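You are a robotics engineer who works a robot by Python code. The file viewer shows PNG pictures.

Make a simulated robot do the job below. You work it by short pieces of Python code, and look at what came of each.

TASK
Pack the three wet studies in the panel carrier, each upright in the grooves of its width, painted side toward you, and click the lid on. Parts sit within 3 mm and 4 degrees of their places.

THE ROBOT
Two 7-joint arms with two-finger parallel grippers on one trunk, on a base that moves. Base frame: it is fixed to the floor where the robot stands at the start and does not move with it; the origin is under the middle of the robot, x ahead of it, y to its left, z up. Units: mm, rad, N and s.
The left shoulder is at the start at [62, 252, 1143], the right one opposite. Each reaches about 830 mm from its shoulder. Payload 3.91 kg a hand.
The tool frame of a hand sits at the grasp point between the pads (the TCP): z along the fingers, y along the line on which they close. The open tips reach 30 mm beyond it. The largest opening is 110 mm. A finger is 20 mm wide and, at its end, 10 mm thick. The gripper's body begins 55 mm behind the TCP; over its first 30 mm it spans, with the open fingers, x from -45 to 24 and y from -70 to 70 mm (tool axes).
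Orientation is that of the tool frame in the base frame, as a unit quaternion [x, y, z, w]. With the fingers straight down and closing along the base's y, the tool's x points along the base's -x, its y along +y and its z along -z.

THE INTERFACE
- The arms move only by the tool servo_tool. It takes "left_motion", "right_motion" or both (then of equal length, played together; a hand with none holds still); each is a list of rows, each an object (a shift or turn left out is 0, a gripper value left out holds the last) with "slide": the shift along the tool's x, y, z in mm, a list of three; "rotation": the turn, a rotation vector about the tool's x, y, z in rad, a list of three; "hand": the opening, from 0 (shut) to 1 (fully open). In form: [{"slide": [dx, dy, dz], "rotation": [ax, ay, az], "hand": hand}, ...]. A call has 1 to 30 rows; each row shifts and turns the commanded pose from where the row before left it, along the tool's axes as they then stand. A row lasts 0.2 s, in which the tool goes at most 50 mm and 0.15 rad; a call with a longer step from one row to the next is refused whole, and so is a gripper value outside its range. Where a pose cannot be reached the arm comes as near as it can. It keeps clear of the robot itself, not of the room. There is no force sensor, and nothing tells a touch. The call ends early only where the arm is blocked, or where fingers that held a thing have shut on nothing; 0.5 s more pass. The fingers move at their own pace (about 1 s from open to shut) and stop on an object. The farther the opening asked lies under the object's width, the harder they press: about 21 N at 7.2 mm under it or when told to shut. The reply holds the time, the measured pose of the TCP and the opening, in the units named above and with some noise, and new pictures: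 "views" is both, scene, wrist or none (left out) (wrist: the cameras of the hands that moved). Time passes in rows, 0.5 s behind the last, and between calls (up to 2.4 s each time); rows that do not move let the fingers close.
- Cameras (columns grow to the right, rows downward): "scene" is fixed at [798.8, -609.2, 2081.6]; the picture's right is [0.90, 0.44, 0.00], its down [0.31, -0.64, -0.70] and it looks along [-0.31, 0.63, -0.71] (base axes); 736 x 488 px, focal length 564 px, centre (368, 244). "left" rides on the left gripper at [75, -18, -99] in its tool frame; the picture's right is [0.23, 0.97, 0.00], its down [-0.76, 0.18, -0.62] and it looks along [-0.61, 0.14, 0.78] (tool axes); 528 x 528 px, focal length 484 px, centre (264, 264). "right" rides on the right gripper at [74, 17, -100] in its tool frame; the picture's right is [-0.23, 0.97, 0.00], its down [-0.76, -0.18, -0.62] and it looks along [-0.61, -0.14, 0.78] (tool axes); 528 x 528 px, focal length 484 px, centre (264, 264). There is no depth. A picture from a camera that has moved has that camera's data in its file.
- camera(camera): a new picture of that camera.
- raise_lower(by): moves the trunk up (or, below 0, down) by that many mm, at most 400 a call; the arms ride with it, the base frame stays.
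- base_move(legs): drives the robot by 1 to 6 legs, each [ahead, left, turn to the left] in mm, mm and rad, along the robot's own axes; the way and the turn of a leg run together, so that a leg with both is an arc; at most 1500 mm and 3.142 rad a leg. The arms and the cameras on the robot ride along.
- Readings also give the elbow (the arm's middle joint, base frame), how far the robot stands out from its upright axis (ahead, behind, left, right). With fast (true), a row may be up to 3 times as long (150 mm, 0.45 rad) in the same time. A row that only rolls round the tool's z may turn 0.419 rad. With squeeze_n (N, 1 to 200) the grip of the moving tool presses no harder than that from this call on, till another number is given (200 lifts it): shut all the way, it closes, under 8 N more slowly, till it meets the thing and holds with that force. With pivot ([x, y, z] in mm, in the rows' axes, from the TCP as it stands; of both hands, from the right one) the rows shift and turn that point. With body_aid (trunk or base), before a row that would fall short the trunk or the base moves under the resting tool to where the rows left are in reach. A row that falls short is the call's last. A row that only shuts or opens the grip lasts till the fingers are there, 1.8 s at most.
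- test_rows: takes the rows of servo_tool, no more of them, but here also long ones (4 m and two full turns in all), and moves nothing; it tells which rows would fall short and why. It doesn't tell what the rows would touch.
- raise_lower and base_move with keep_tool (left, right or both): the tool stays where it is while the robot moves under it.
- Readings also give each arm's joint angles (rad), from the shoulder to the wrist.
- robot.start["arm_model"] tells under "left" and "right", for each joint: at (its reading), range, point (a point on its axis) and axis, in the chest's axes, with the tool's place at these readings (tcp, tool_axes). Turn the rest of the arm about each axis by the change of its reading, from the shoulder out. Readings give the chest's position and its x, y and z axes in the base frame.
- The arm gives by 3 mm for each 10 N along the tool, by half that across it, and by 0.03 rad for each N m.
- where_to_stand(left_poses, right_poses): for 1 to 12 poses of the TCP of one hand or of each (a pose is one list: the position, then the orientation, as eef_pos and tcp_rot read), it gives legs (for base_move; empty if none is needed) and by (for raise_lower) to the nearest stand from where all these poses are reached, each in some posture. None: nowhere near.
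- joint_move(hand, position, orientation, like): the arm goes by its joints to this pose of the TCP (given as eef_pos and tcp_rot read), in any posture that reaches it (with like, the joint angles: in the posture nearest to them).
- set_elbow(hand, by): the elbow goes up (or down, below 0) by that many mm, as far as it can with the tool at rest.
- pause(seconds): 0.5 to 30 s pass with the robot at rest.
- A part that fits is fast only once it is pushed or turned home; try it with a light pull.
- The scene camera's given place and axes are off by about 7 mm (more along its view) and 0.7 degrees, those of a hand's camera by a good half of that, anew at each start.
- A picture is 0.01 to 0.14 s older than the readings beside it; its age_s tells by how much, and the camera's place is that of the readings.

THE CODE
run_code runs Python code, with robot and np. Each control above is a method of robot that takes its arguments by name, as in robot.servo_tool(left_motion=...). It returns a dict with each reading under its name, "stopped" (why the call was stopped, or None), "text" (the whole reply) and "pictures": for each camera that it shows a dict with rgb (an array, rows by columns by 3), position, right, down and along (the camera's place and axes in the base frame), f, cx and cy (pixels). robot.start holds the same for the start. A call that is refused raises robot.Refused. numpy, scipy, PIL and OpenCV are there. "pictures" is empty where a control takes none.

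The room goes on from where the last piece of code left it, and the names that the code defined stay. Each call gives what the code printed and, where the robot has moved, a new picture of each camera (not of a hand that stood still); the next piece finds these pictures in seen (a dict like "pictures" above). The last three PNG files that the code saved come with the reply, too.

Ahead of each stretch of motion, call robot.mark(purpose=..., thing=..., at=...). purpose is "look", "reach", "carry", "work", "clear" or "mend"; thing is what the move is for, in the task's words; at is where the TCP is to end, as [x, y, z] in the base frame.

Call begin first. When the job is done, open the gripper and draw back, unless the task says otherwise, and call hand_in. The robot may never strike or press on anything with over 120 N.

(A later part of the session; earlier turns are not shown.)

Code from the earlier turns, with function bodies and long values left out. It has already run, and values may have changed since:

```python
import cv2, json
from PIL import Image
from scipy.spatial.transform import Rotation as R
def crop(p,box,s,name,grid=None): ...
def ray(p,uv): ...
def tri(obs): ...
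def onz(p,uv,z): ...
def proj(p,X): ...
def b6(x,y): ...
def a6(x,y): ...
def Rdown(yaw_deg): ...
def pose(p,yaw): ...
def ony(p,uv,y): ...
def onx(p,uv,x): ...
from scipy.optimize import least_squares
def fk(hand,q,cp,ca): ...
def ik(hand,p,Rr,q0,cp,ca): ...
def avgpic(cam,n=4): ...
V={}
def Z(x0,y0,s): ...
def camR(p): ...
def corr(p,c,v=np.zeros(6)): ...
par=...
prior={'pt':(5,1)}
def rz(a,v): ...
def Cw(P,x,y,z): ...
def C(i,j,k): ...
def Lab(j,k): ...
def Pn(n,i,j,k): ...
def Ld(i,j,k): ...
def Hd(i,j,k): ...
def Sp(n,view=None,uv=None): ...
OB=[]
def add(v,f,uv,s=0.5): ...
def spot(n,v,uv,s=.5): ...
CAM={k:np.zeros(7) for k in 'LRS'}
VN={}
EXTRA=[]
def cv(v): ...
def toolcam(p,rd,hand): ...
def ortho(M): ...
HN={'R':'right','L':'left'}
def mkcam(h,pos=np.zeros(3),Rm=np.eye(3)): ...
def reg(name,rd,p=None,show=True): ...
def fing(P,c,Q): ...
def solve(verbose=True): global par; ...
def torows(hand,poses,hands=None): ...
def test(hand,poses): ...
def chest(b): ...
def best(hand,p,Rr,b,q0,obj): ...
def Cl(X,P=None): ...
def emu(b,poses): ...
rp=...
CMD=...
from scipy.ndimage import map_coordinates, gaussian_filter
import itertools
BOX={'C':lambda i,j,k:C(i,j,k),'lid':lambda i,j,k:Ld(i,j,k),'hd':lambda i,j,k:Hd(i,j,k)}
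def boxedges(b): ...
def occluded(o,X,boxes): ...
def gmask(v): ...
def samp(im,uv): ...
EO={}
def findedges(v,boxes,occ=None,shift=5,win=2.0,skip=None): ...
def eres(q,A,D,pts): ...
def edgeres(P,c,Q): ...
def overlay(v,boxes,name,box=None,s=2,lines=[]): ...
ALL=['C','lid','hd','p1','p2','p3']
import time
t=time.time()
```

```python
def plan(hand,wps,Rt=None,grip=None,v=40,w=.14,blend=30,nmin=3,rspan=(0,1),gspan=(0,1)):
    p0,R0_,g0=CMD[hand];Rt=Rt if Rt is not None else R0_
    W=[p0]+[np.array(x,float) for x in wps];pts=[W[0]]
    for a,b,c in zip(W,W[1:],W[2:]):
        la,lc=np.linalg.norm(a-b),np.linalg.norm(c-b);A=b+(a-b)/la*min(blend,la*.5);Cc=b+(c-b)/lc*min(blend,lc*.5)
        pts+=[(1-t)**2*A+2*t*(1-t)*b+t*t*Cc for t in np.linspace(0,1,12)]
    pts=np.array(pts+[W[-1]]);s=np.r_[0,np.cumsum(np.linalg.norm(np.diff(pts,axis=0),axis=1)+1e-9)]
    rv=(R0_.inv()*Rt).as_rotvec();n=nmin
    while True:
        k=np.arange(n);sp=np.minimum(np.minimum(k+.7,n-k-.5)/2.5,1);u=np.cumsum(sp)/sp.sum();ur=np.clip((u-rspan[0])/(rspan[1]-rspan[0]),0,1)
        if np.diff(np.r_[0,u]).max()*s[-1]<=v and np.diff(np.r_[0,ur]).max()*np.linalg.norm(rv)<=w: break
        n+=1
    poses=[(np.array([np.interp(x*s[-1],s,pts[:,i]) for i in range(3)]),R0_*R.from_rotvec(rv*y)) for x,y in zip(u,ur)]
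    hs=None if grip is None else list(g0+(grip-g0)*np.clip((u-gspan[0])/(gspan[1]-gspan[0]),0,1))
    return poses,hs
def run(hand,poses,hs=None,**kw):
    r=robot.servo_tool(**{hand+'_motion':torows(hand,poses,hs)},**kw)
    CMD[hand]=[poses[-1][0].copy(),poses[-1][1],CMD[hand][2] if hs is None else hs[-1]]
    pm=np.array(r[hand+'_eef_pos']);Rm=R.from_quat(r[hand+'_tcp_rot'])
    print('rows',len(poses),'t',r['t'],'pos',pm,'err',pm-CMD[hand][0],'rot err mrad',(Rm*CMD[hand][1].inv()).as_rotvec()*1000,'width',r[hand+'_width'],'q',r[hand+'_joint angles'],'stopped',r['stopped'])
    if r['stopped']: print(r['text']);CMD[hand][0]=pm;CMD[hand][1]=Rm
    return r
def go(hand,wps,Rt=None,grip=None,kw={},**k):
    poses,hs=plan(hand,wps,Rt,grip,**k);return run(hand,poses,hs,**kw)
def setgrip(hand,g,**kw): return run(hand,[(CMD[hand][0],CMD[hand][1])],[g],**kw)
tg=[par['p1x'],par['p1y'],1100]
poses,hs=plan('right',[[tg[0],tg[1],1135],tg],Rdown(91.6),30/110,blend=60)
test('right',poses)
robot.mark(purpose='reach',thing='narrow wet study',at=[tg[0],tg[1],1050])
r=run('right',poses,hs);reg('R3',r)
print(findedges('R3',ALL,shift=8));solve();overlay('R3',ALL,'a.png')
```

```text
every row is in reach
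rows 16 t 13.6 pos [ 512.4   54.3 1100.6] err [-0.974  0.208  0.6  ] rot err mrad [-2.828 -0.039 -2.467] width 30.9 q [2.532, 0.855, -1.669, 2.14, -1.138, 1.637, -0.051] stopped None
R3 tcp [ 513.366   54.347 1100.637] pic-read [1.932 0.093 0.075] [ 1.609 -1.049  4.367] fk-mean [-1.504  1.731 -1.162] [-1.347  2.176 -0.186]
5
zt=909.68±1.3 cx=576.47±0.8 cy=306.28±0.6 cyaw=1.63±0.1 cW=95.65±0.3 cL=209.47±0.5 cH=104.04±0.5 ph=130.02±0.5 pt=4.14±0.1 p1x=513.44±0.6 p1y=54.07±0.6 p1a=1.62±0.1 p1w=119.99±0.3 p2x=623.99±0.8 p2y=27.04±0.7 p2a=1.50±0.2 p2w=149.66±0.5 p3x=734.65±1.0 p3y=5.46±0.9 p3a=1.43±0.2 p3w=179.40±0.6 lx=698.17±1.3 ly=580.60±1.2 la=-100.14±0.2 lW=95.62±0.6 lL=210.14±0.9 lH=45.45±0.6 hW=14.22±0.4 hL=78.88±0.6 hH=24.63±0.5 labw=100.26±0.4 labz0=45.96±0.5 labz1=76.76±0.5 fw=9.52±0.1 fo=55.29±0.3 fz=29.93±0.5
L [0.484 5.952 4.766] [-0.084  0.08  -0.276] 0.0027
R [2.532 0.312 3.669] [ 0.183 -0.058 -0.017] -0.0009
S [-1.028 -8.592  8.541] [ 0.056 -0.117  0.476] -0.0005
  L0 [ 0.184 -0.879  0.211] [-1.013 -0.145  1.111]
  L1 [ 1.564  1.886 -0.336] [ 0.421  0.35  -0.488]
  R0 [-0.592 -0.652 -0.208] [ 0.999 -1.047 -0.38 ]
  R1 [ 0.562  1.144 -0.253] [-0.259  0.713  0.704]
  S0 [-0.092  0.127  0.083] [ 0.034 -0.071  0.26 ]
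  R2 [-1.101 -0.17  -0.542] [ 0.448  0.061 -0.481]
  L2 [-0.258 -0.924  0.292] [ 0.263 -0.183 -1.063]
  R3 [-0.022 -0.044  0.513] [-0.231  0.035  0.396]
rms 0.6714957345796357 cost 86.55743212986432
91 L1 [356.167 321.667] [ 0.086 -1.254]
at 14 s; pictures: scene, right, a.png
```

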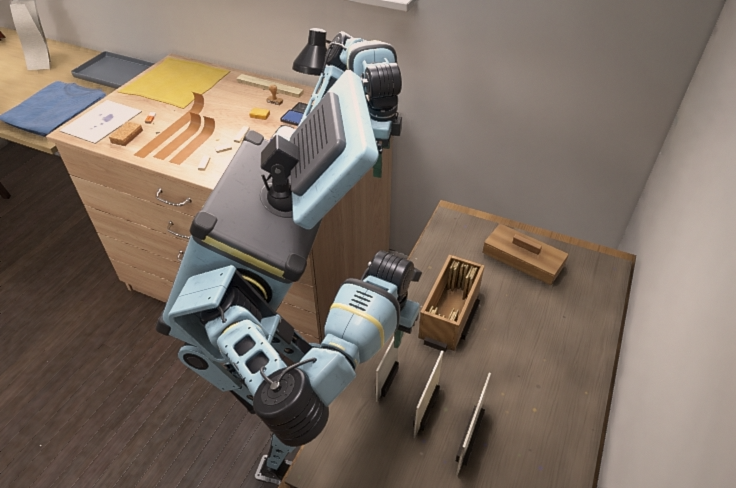

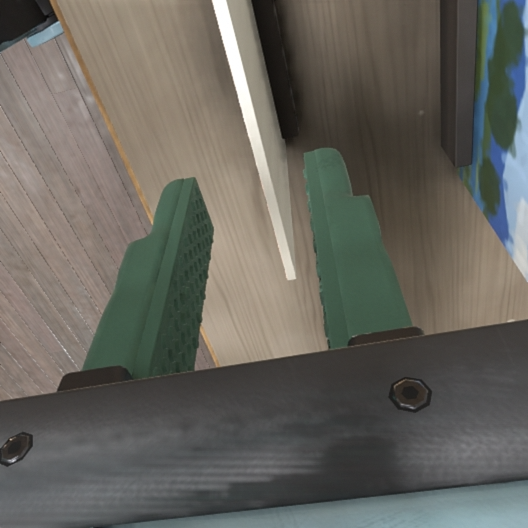

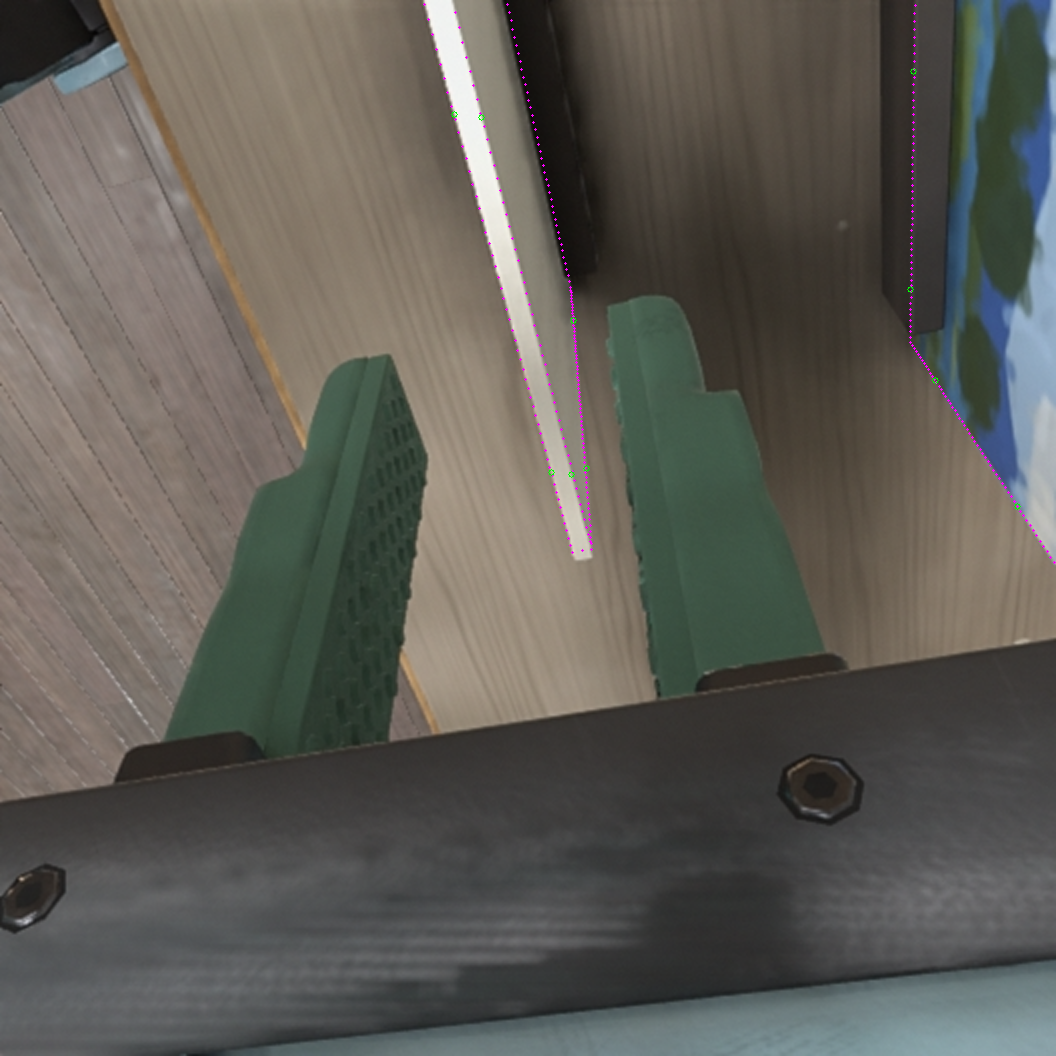

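```python
def skipb(b,a,d): return b[0] in 'pC' and a[2]==0 and d[2]==0
for v in EO: EO[v]=[e for e in EO[v] if not skipb(*e[:3])]
def autospot(v,rad=5):
    im=np.asarray(V[v]['rgb'],float);c=cv(v);m=gmask(v);n=0
    for k in [k[:-1] for k in par if k[0]=='s' and k[-1]=='x']:
        X=Sp(k)(par);uv=proj(c,X)
        if (X-c['position'])@c['along']<30 or uv.min()<14 or uv.max()>514 or m[int(uv[1]),int(uv[0])] or occluded(c['position'],X[None]+np.array([[0,0,0],[8,0,0],[-8,0,0],[0,8,0],[0,-8,0]]),ALL).any(): continue
        x0,y0=int(uv[0])-12,int(uv[1])-12;pt=gaussian_filter(im[y0:y0+25,x0:x0+25],(1,1,0));bg=np.median(pt,(0,1));df=pt-bg;ch=df-df.mean(-1,keepdims=True)*.7;d=np.linalg.norm(ch,axis=-1)
        yy,xx=np.mgrid[:25,:25];dd=d*(np.hypot(xx-12,yy-12)<rad+5);w=np.clip(dd-dd.max()*.5,0,None)
        if dd.max()<5: continue
        cx,cy=(w*xx).sum()/w.sum(),(w*yy).sum()/w.sum();sp=np.sqrt((w*((xx-cx)**2+(yy-cy)**2)).sum()/w.sum())
        if sp>4: continue
        o=np.array([x0+cx+.5,y0+cy+.5]);print(v,k,o,o-uv,round(sp,1));spot(k,v,o,.6)
for v in ('R2','L2','R3'): autospot(v)
crop(V['R3'],(170,130,340,300),6,'a.png',10)
```

```text
R2 sc [367.272  88.297] [ 0.402 -0.277] 1.8
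R2 sg [191.592 320.585] [ 1.075 -0.599] 1.5
R2 sh [158.411 333.108] [ 1.158 -0.793] 1.4
L2 sa [234.766 104.058] [ 0.299 -0.661] 1.4
L2 sb [200.525 138.762] [ 0.425 -0.103] 2.6
L2 sf [349.554 241.667] [ 0.709 -0.74 ] 1.6
R3 sk [421.172 112.397] [1.577 2.701] 1.2
at 14 s; pictures: a.png
```

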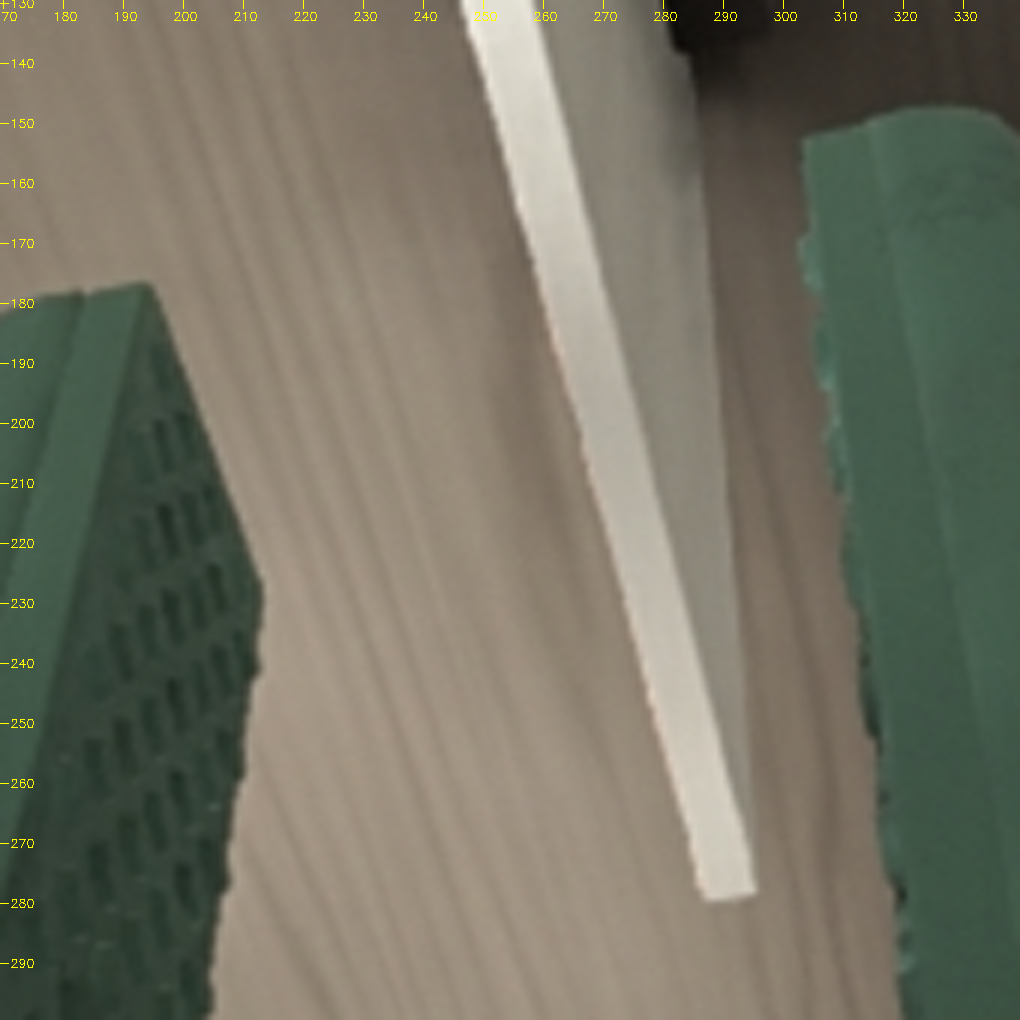

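```python
z=Z(170,130,6)
add('R3',Pn(1,-1,-1,1),z(704,903));add('R3',Pn(1,1,-1,1),z(757,893))
solve()
cR=corr(mkcam('R'),CAM['R'])
print(proj(cR,[(9.5,-15.6,30),(-9.5,-15.6,30),(9.5,15.6,30)]),z(151,281),z(264,585),z(802,139))
def truepose(v):
    h=v[0];c0=corr(mkcam(h),CAM[h]);c=cv(v);Rm=camR(c)@camR(c0).T;return c['position']-Rm@c0['position'],R.from_matrix(Rm)
print(truepose('R3')[0],CMD['right'][0])
tg=np.array([par['p1x'],par['p1y'],par['zt']+par['ph']+10]);print(tg)
if np.linalg.norm(tg[:2]-CMD['right'][0][:2])<4:
    r=go('right',[tg],Rdown(90+par['p1a']),grip=16/110,v=20);reg('R4',r)
    r=setgrip('right',0);reg('R5',r)
    crop(np.concatenate([V['R4']['rgb'][:400,130:400],V['R5']['rgb'][:400,130:400]],1),(0,0,540,400),2,'a.png')
```

```text
zt=910.95±1.4 cx=576.55±0.8 cy=305.95±0.6 cyaw=1.63±0.1 cW=95.65±0.3 cL=209.42±0.5 cH=103.48±0.5 ph=129.58±0.5 pt=4.05±0.1 p1x=513.36±0.6 p1y=53.87±0.6 p1a=1.57±0.1 p1w=119.93±0.3 p2x=624.05±0.8 p2y=26.76±0.7 p2a=1.58±0.2 p2w=149.59±0.5 p3x=734.59±1.0 p3y=5.11±0.9 p3a=1.40±0.3 p3w=179.39±0.6 lx=697.72±1.3 ly=579.94±1.2 la=-100.12±0.2 lW=95.46±0.6 lL=209.79±0.9 lH=45.47±0.6 hW=14.19±0.4 hL=78.80±0.6 hH=24.62±0.5 labw=100.26±0.4 labz0=45.46±0.6 labz1=76.23±0.6 fw=9.53±0.1 fo=55.35±0.3 fz=29.92±0.5
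L [0.545 5.933 4.671] [-0.11   0.057 -0.281] 0.002
R [2.646 0.133 3.6  ] [ 0.108 -0.096 -0.026] -0.0015
S [-0.687 -7.062  9.216] [ 0.128 -0.135  0.456] -0.0004
  L0 [ 0.265 -1.053  0.386] [-1.24  -0.095  0.967]
  L1 [ 1.724  1.7   -0.06 ] [ 0.468  0.358 -0.824]
  R0 [-0.533 -0.698 -0.134] [ 0.643 -0.902 -0.19 ]
  R1 [0.48  0.95  0.169] [-0.473  0.809  0.987]
  S0 [-0.079  0.12   0.066] [ 0.078 -0.082  0.252]
  R2 [-1.049 -0.201 -0.282] [ 0.414 -0.467 -0.261]
  L2 [-0.115 -1.023  0.389] [ 0.189 -0.472 -0.604]
  R3 [-0.274  0.417 -0.56 ] [ 0.424  0.012 -0.436]
rms 0.6619964561698396 cost 83.27482029026761
10 S0 [482.667 252.333] [-0.265  1.268]
85 L1 [298.667 320.333] [ 0.391 -1.339]
91 L1 [356.167 321.667] [ 0.083 -1.27 ]
[[196.94  176.597]
 [215.729 228.743]
 [301.574 154.109]] (195.16666666666666, 176.83333333333334) (214.0, 227.5) (303.66666666666663, 153.16666666666666)
[ 513.1     54.803 1100.047] [ 513.374   54.092 1100.   ]
[ 513.363   53.867 1050.532]
rows 4 t 14.8 pos [ 511.3   55.2 1050.8] err [-2.063  1.333  0.268] rot err mrad [-2.828 -0.039 -1.903] width 17.7 q [2.47, 0.871, -1.742, 2.208, -1.244, 1.545, -0.026] stopped None
R4 tcp [ 511.696   54.91  1050.598] pic-read [ 0.791 -0.58  -0.404] [-0.13  -1.619  4.393] fk-mean [-0.788 -0.816 -1.666] [-0.048  0.97   0.265]
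rows 1 t 15.4 pos [ 511.6   55.3 1050.5] err [-1.763  1.433 -0.032] rot err mrad [-2.79  -2.867 -1.903] width 3.2 q [2.47, 0.871, -1.742, 2.208, -1.246, 1.545, -0.026] stopped None
R5 tcp [ 511.998   54.976 1050.278] pic-read [ 0.795 -0.648 -0.444] [ 0.089 -0.134  3.998] fk-mean [-0.539 -0.875 -1.422] [-0.27   1.231  0.543]
at 15 s; pictures: scene, right, a.png
```

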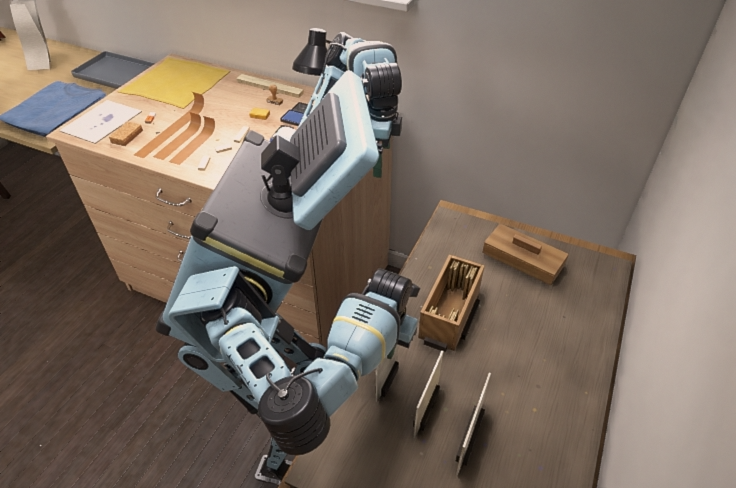

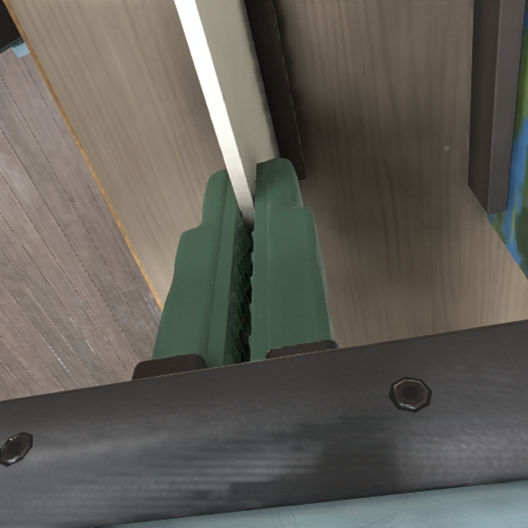

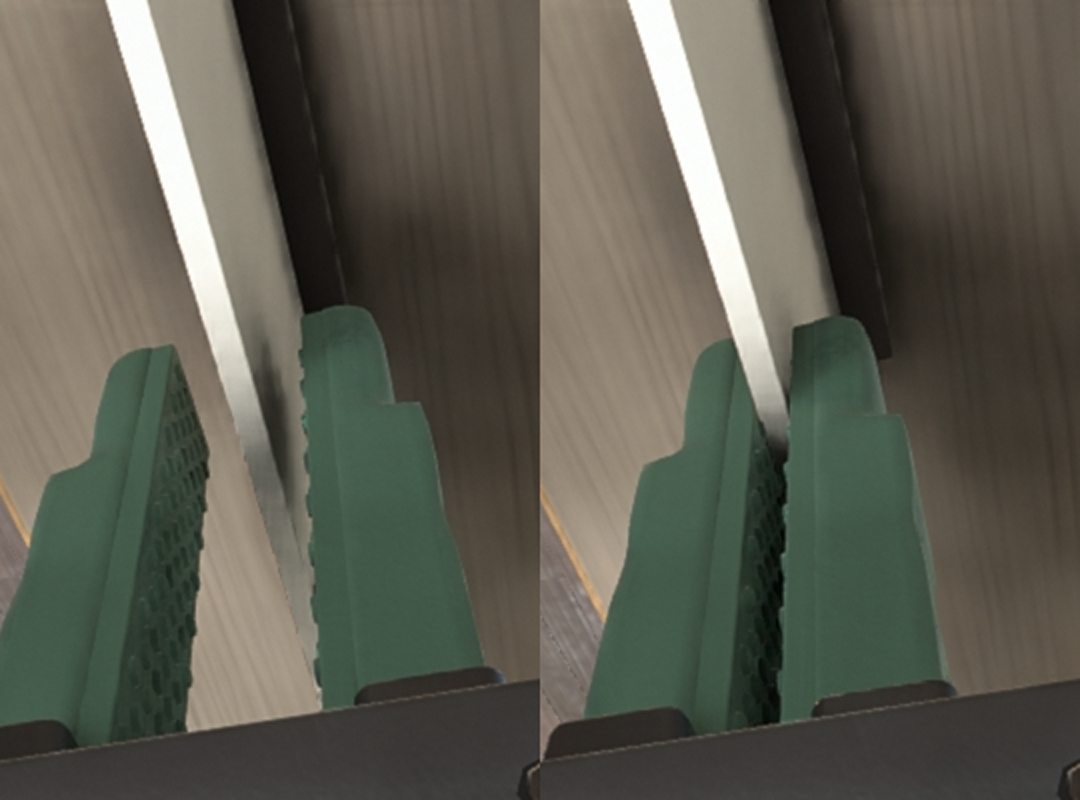

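```python
print(findedges('R4',ALL,shift=6,skip=skipb));autospot('R4');solve(False)
tp,tR=truepose('R4');print(tp,(tR*CMD['right'][1].inv()).as_rotvec()*1000,Pn(1,0,0,1)(par))
inh=tR.inv().apply(Pn(1,0,0,1)(par)-tp);print('panel top centre in tool',inh)
g=Cw(par,24,0,0);Rg=Rdown(90+par['cyaw']);p0=CMD['right'][0]
tg=g-Rg.apply([inh[0],0,0])
poses,hs=plan('right',[[p0[0],p0[1],1100],[p0[0]+8,p0[1]+25,1178],[tg[0],tg[1],1178],[tg[0],tg[1],1156]],Rg,v=35,blend=35)
t=robot.test_rows(right_motion=torows('right',poses))['text'];print(t)
if t.startswith('every'):
    robot.mark(purpose='carry',thing='narrow wet study',at=[tg[0],tg[1],1058])
    r=run('right',poses);reg('R6',r);reg('L6',r)
    print(findedges('R6',['C'],shift=8,skip=skipb));solve(False);overlay('R6',['C'],'a.png');crop(V['L6'],(0,160,180,320),6,'b.png',10)
```

```text
3
R4 sk [447.757 147.414] [0.172 0.138] 1.4
[ 511.819   54.74  1050.342] [-2.834 -0.488  0.4  ] [ 513.273   53.926 1040.702]
panel top centre in tool [-0.827  1.427  9.644]
every row is in reach
rows 14 t 18.7 pos [ 600.5  306.3 1154.2] err [ 0.058 -1.121 -1.8  ] rot err mrad [-2.788 -2.868 -2.919] width 3.2 q [2.485, 0.014, -1.677, 1.056, -1.126, 1.714, -0.284] stopped None
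R6 tcp [ 600.263  306.17  1154.27 ] pic-read [-0.474 -0.26   0.14 ] [2.14  2.36  5.055] fk-mean [-2.509 -0.285  0.999] [-1.394 -0.545 -0.981]
L6 tcp [ 318.262  429.09  1265.828] pic-read [ 0.524  1.38  -0.743] [-1.809  1.149 -2.432] fk-mean [-1.451 -0.93   1.8  ] [ 0.787 -1.8    0.495]
2
at 19 s; pictures: scene, right, a.png, b.png
```

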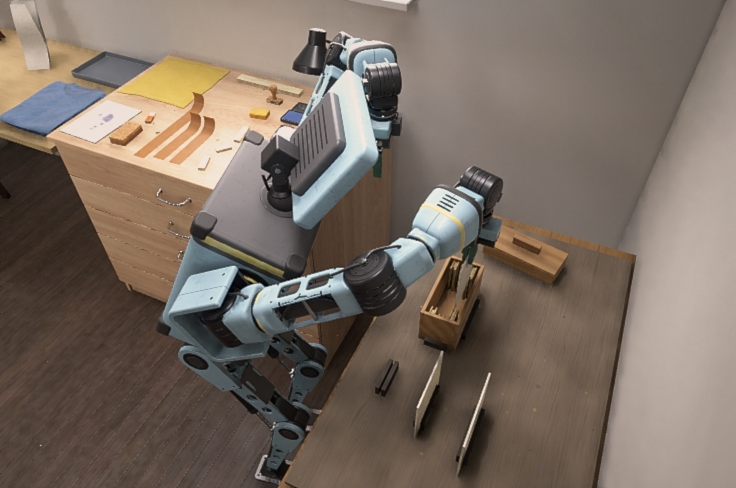

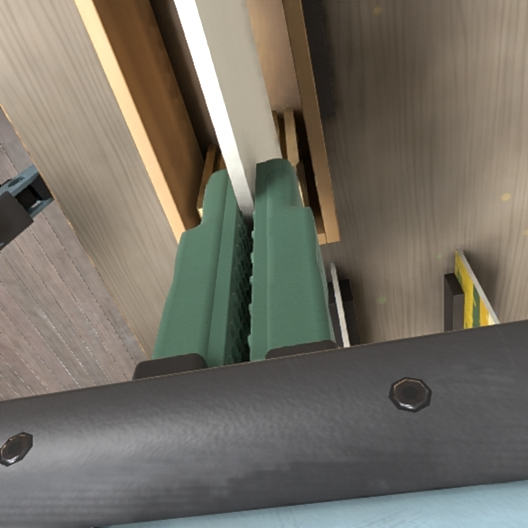

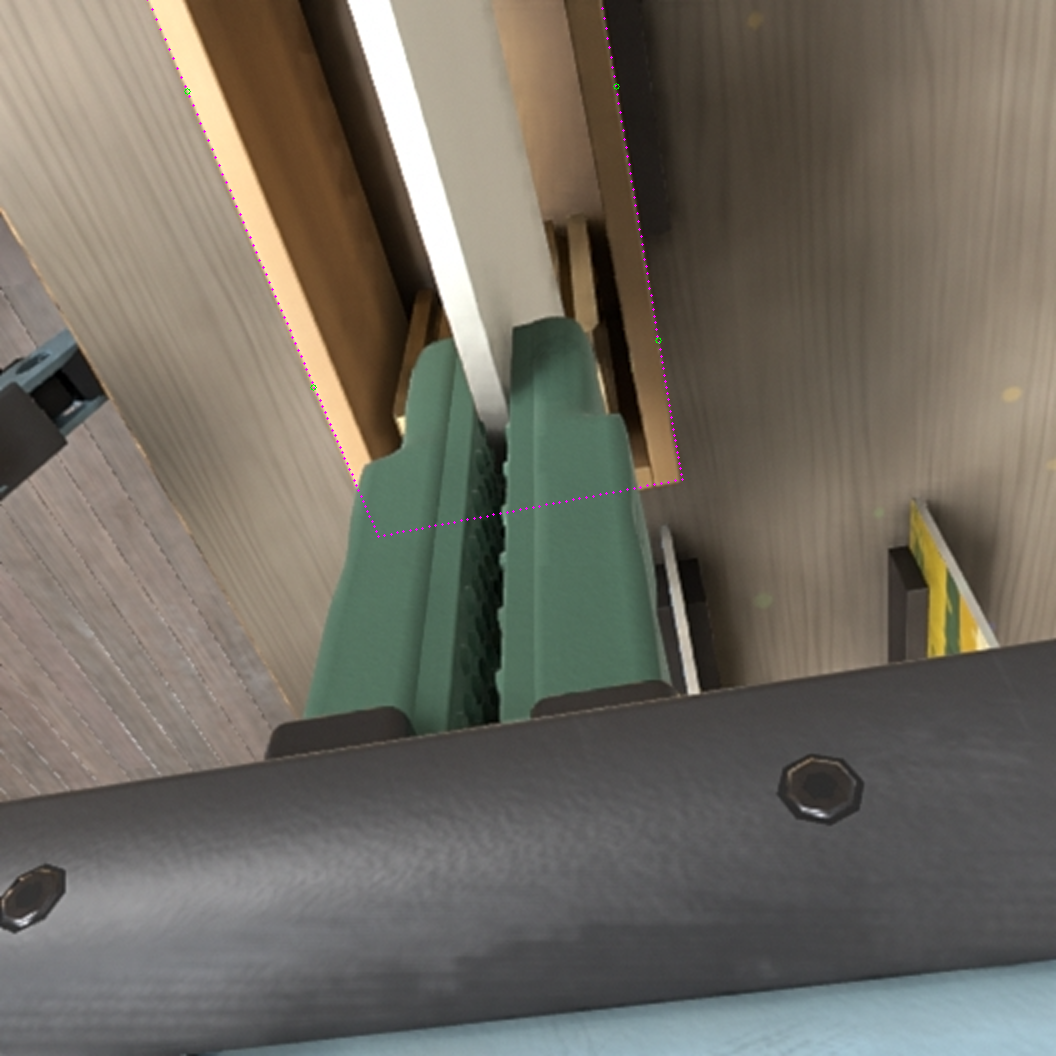

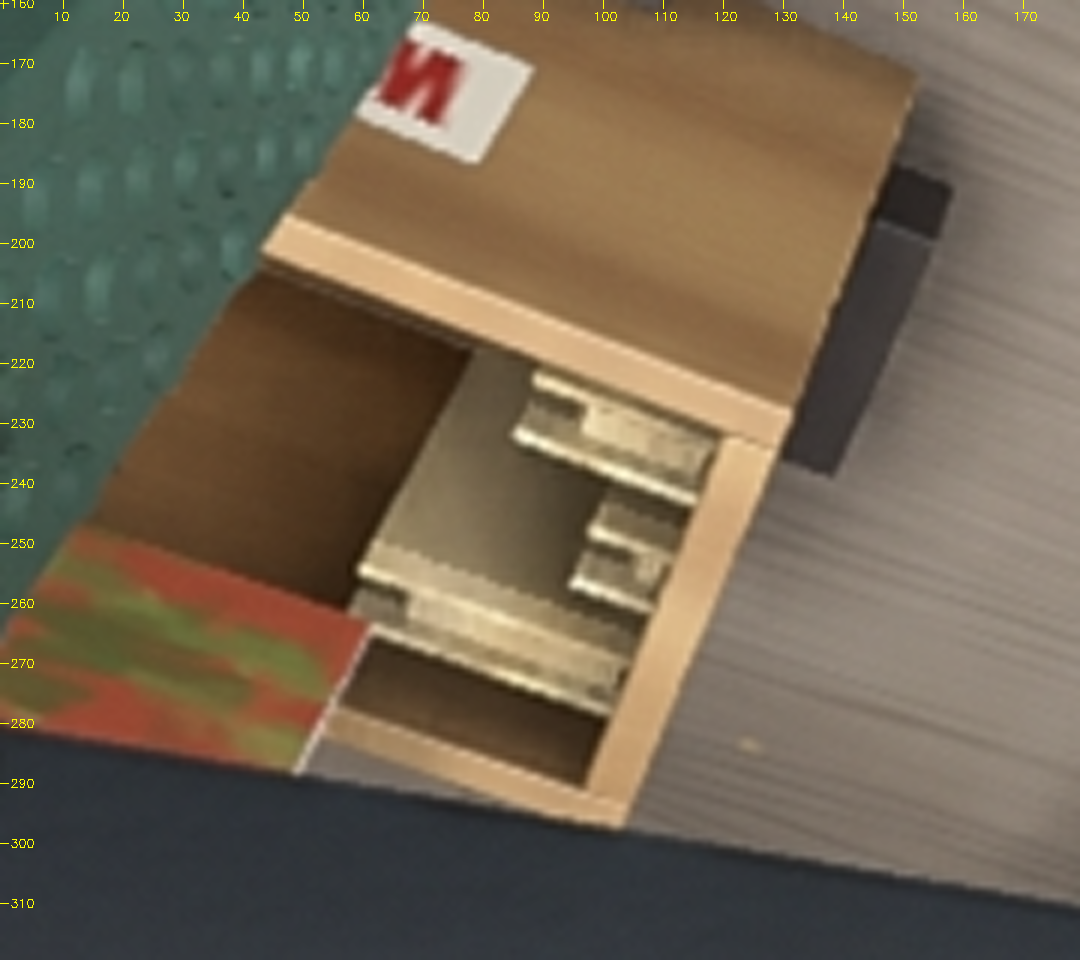

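```python
HP={'x':np.zeros(6),'w':120}
def heldpt(x,w,i,j,k,P=None):
    P=P or par;l=x[:3]+R.from_rotvec(x[3:]).apply([i*2.03,j*w/2,k*P['ph']]);return Cw(P,*l)
BOX['H']=lambda i,j,k:(lambda P:heldpt(HP['x'],HP['w'],i,j,k,P))
def fitheld(vr,vl,inh,w,others=[]):
    tp,tR=truepose(vr);bot=tp+tR.apply([inh[0],0,inh[2]+par['ph']]);Rp=R.from_rotvec([0,0,-np.radians(par['cyaw'])])*tR*Rdown(90).inv()
    x0=np.r_[Cl(bot),Rp.as_rotvec()];HP.update(x=x0.copy(),w=w);print('by arm  ',x0[:3],x0[3:]*1000)
    es=[]
    for v in (vr,vl):
        findedges(v,['H'],occ=['H']+others,shift=4,win=2.5 if v==vr else 1.5,skip=lambda b,a,d:v==vl and (a[0]==1 or d[0]==1));es+=[(v,e) for e in EO[v] if e[0]=='H']
    def f(x): return np.concatenate([eres(cv(v),heldpt(x,w,*e[1]),heldpt(x,w,*e[2]),e[5])/.5 for v,e in es]+[(x-x0)/[1.5,1.5,.8,.012,.012,.012]])
    rr=least_squares(f,x0,loss='soft_l1',f_scale=2);HP['x']=rr.x;print('by sight',rr.x[:3],rr.x[3:]*1000,[(v,e[1],e[2]) for v,e in es],rr.fun.round(1))
    overlay(vr,['C','H'],'a.png',box=(60,0,400,300),s=3);overlay(vl,['C','H'],'b.png',box=(0,160,180,320),s=6)
    for v in (vr,vl): EO[v]=[e for e in EO[v] if e[0]!='H']
    for j in (-1,1): print('bottom corner',j,Cl(heldpt(rr.x,w,0,j,0)))
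    return rr.x
ALL=['C','lid','hd','p2','p3']
add('R6',C(1,-1,1),(341,240.3));autospot('R6');autospot('L6')
print(findedges('R6',['C','p2','p3'],shift=2,skip=skipb),findedges('L6',['C','lid'],shift=3,skip=skipb));solve()
x=fitheld('R6','L6',inh,120)
```

```text
R6 sg [506.077 197.089] [-0.734 -0.503] 2.3
L6 sa [234.666 104.146] [1.55  0.171] 1.4
L6 sb [200.392 138.796] [1.747 0.119] 2.7
L6 sf [349.408 241.788] [ 1.168 -0.223] 1.6
4 8
zt=910.99±1.1 cx=577.03±0.5 cy=306.03±0.5 cyaw=1.58±0.1 cW=95.93±0.3 cL=209.63±0.5 cH=103.32±0.4 ph=129.62±0.5 pt=4.01±0.1 p1x=513.43±0.4 p1y=53.83±0.5 p1a=1.52±0.1 p1w=119.98±0.3 p2x=624.19±0.6 p2y=26.65±0.6 p2a=1.54±0.2 p2w=149.59±0.4 p3x=734.70±0.8 p3y=4.86±0.8 p3a=1.39±0.2 p3w=179.47±0.6 lx=698.64±1.0 ly=580.12±1.0 la=-100.19±0.2 lW=95.77±0.5 lL=209.82±0.9 lH=44.97±0.5 hW=14.16±0.4 hL=78.88±0.6 hH=24.84±0.5 labw=100.36±0.4 labz0=45.36±0.6 labz1=76.13±0.5 fw=9.53±0.1 fo=55.35±0.3 fz=29.92±0.5
L [0.707 5.921 4.651] [-0.123  0.    -0.284] 0.0017
R [2.666 0.073 3.612] [ 0.09  -0.107 -0.004] -0.0014
S [-0.981 -7.43   8.743] [ 0.12  -0.106  0.511] -0.0005
  S0 [-0.087  0.119  0.072] [ 0.073 -0.064  0.275]
  R2 [-1.013 -0.227 -0.05 ] [ 0.398 -0.338 -0.116]
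  L2 [-0.04  -0.676  0.329] [ 0.044 -0.416 -0.553]
  R3 [-0.212  0.492 -0.347] [ 0.411  0.057 -0.326]
  R4 [ 0.326 -0.209 -0.288] [-0.039 -0.216 -0.243]
  R5 [-0.  0.  0.] [-0. -0.  0.]
  R6 [-0.658  0.285 -0.77 ] [ 0.176  0.008 -0.085]
  L6 [ 0.093 -0.733  0.424] [ 0.358 -0.291 -0.822]
rms 0.674941176083868 cost 92.85851780465687
85 L1 [298.667 320.333] [ 0.412 -1.294]
91 L1 [356.167 321.667] [ 0.098 -1.416]
by arm   [ 22.814  -1.224 103.239] [-1.581 -1.637  0.562]
by sight [ 22.629  -1.223 103.302] [-3.173 -1.841  0.627] [('R6', (-1, -1, 1), (-1, 1, 1)), ('R6', (1, -1, 0), (1, 1, 0)), ('R6', (1, -1, 1), (1, 1, 1)), ('L6', (-1, -1, 0), (-1, 1, 0))] [ 0.5  0.5  0.2 -0.3 -0.7 -0.3  0.5 -0.3 -0.1  0.   0.1 -0.1 -0.   0. ]
bottom corner -1 [ 22.666 -61.223 103.492]
bottom corner 1 [ 22.591  58.777 103.111]
at 19 s; pictures: a.png, b.png
```

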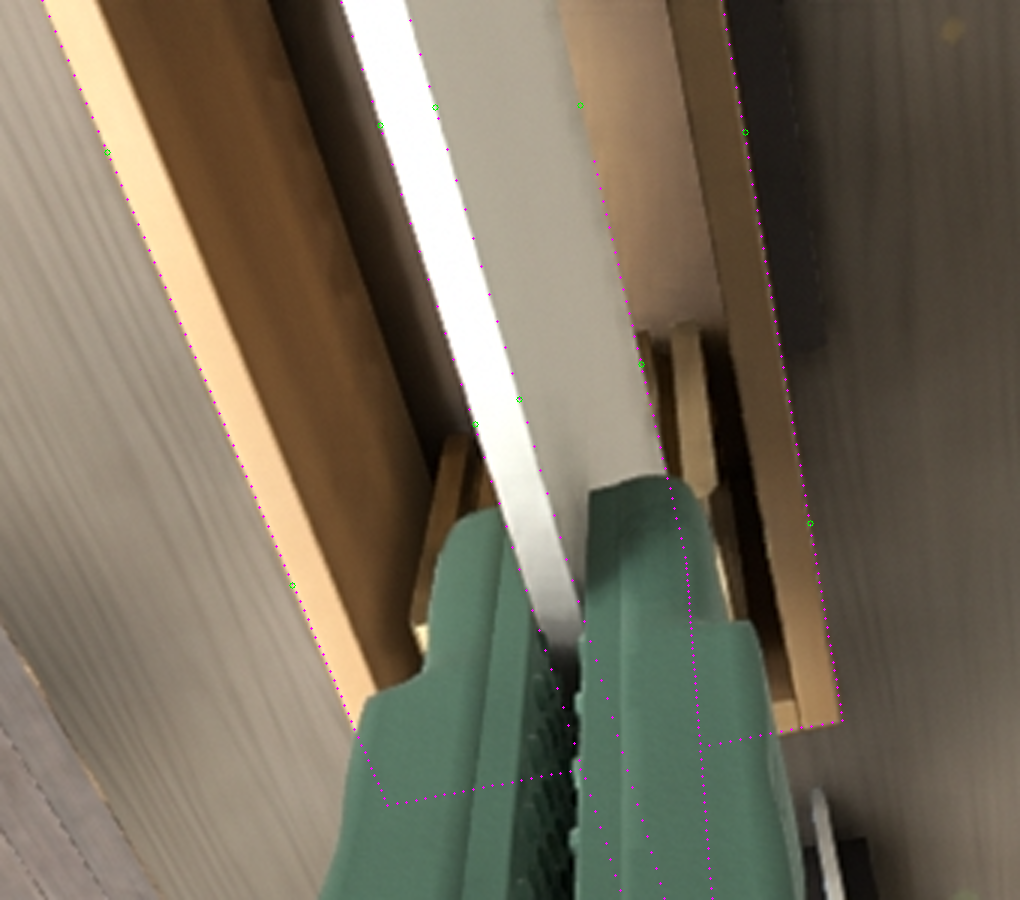

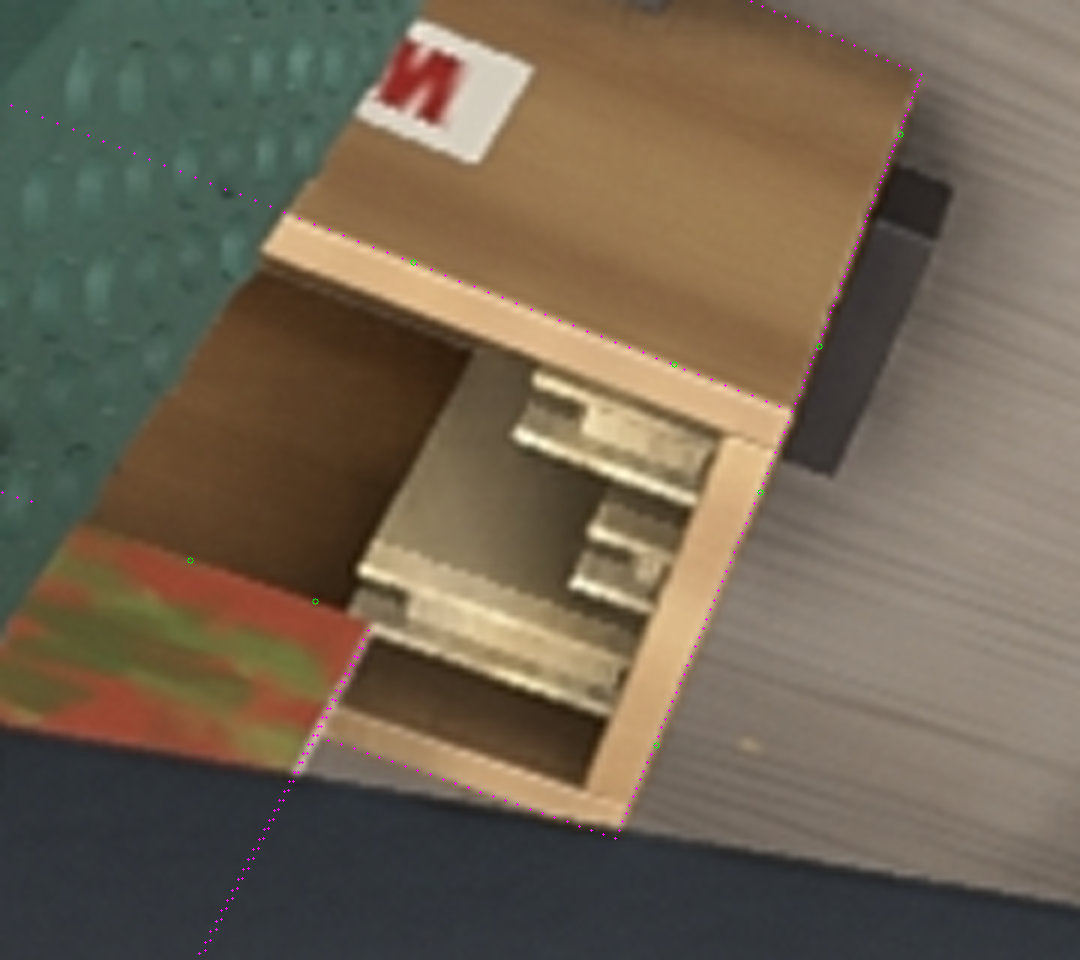

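```python
def onC(v,uv,ax,val):
    o,d=ray(cv(v),uv);o2=Cl(o);d2=rz(-par['cyaw'],d);return o2+d2*(val-o2[ax])/d2[ax]
z=Z(60,0,3)
for uv in ((650,331),(670,325),(699,320),(686,478),(717,485)): print(onC('R6',z(*uv),1,-53.4))
z=Z(0,160,6)
for uv in ((367,622),(292,770)): print('edge',onC('L6',z(*uv),0,x[0]-2))
print('block',onC('L6',z(408,600),2,91),onC('L6',z(357,575),2,94))
print('floor',onC('R2',(365,216.7),0,par['cW']/2-8), onC('L1',(140,167.3),0,par['cW']/2-8),'wall',onC('R2',(365,283.5),2,par['cH']))
crop(V['R6'],(255,95,345,255),7,'a.png',10)
crop(V['R2'],(240,185,320,295),10,'b.png',10)
```

```text
[ 21.628 -53.4    10.398]
[ 26.386 -53.4     9.552]
[ 33.176 -53.4    10.574]
[ 26.945 -53.4    87.67 ]
[ 32.596 -53.4    93.146]
edge [ 20.629  58.041 103.338]
edge [ 20.629  58.46  137.683]
block [24.926 61.43  91.   ] [20.761 53.444 94.   ]
floor [39.966  5.727  7.923] [ 39.966 -13.594   4.819] wall [ 40.219  -9.796 103.318]
at 19 s; pictures: a.png, b.png
```

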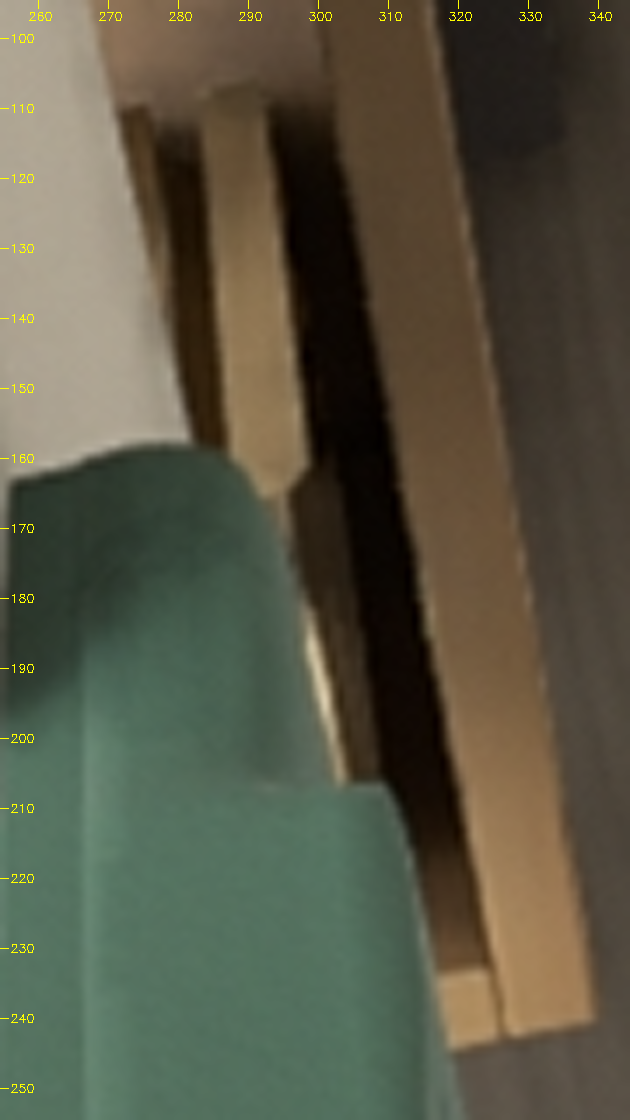

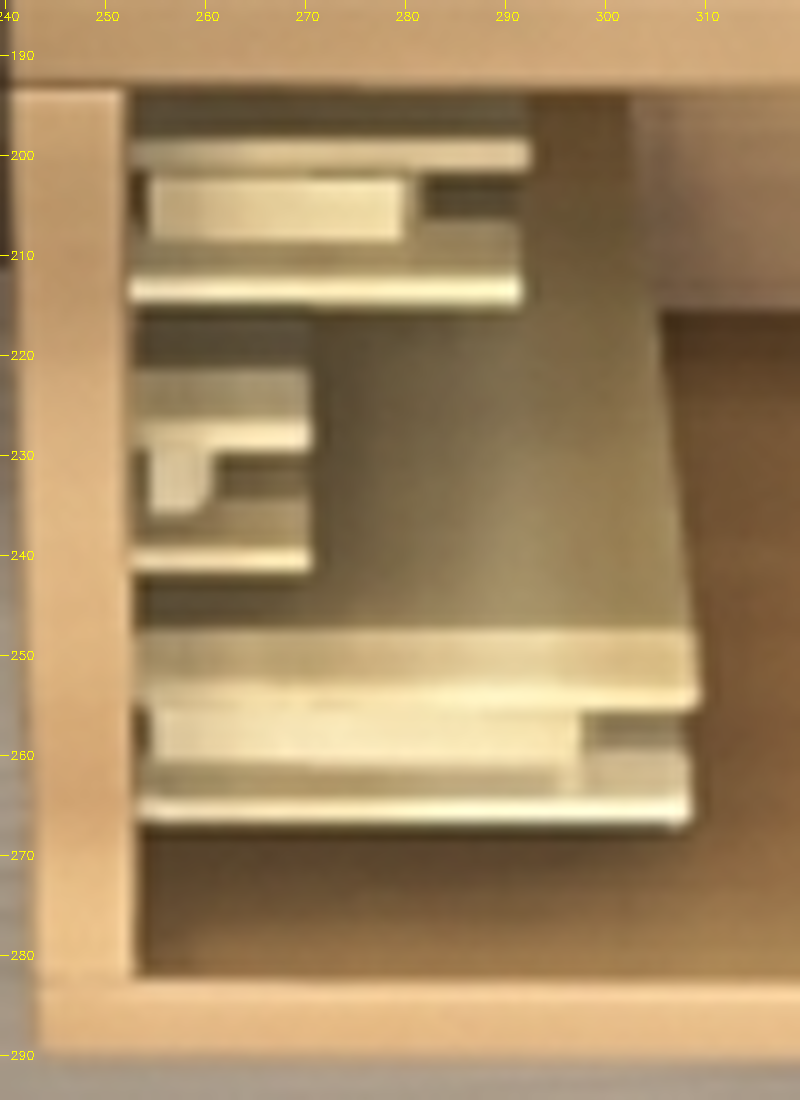

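```python
p0=CMD['right'][0];d=rz(par['cyaw'],(1.4,1.4,0))
robot.mark(purpose='carry',thing='narrow wet study',at=[p0[0]+d[0],p0[1]+d[1],1059])
Q=CMD['right'][1]
r=run('right',[(p0+d+[0,0,-zz],Q) for zz in (2,5,9,14,20,26,30)]);reg('R7',r);reg('L7',r)
def locate(v,boxes,shift=6):
    # pose of one view against the fixed model
    n0=len(OB);findedges(v,boxes,shift=shift,skip=skipb);autospot(v);ob=OB[n0:];vs=np.r_[[.8]*3,[.0015]*3]
    def f(x):
        q=corr(V[v],CAM[v[0]],x*vs);return np.concatenate([x]+[(proj(q,fn(par))-uv)/s for _,fn,uv,s in ob]+[eres(q,e[3](par),e[4](par),e[5])/.5 for e in EO[v]])
    rr=least_squares(f,np.zeros(6),loss='soft_l1',f_scale=2);VN[v]=rr.x*vs;print(v,len(EO[v]),'edges',rr.x.round(1),'max res',np.abs(rr.fun).max().round(1))
locate('R7',['C','p2','p3']);locate('L7',['C','lid'])
x=fitheld('R7','L7',inh,120)
```

```text
rows 7 t 20.4 pos [ 600.3  308.5 1124.4] err [-1.503 -0.359 -1.6  ] rot err mrad [-1.434  1.394 -2.919] width 3.2 q [2.442, 0.026, -1.695, 1.101, -1.15, 1.665, -0.264] stopped None
R7 tcp [ 601.078  308.355 1124.656] pic-read [ 1.556 -0.289  0.513] [ 1.315 -1.15   3.793] fk-mean [-1.167 -0.616  1.229] [-2.278  0.843 -0.958]
L7 tcp [ 318.356  429.042 1265.825] pic-read [ 0.513  1.284 -0.749] [-1.855  1.215 -2.315] fk-mean [-1.446 -1.003  1.807] [ 0.891 -1.732  0.458]
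R7 sd [383.039  24.841] [-4.895 -2.27 ] 2.2
R7 4 edges [ 0.7  1.2  0.2 -0.4  1.8  0.5] max res 4.2
L7 sa [234.641 104.182] [1.016 0.201] 1.4
L7 sb [200.378 138.841] [1.183 0.096] 2.7
L7 sf [349.351 241.817] [ 0.748 -0.123] 1.7
L7 9 edges [-0.8  0.1 -0.6  0.4 -0.2 -0.5] max res 1.8
by arm   [24.956 -0.49  74.927] [-1.881 -1.476  0.964]
by sight [24.456 -0.492 74.803] [-4.882  0.535 -0.337] [('R7', (-1, -1, 1), (-1, 1, 1)), ('R7', (1, -1, 0), (1, 1, 0)), ('R7', (1, -1, 1), (1, 1, 1)), ('L7', (-1, -1, 0), (-1, 1, 0))] [ 0.6  0.5  0.2 -0.3 -1.  -0.2  0.3 -0.2 -0.3 -0.  -0.2 -0.3  0.2 -0.1]
bottom corner -1 [ 24.435 -60.491  75.096]
bottom corner 1 [24.476 59.508 74.51 ]
at 20 s; pictures: scene, right, a.png, b.png
```

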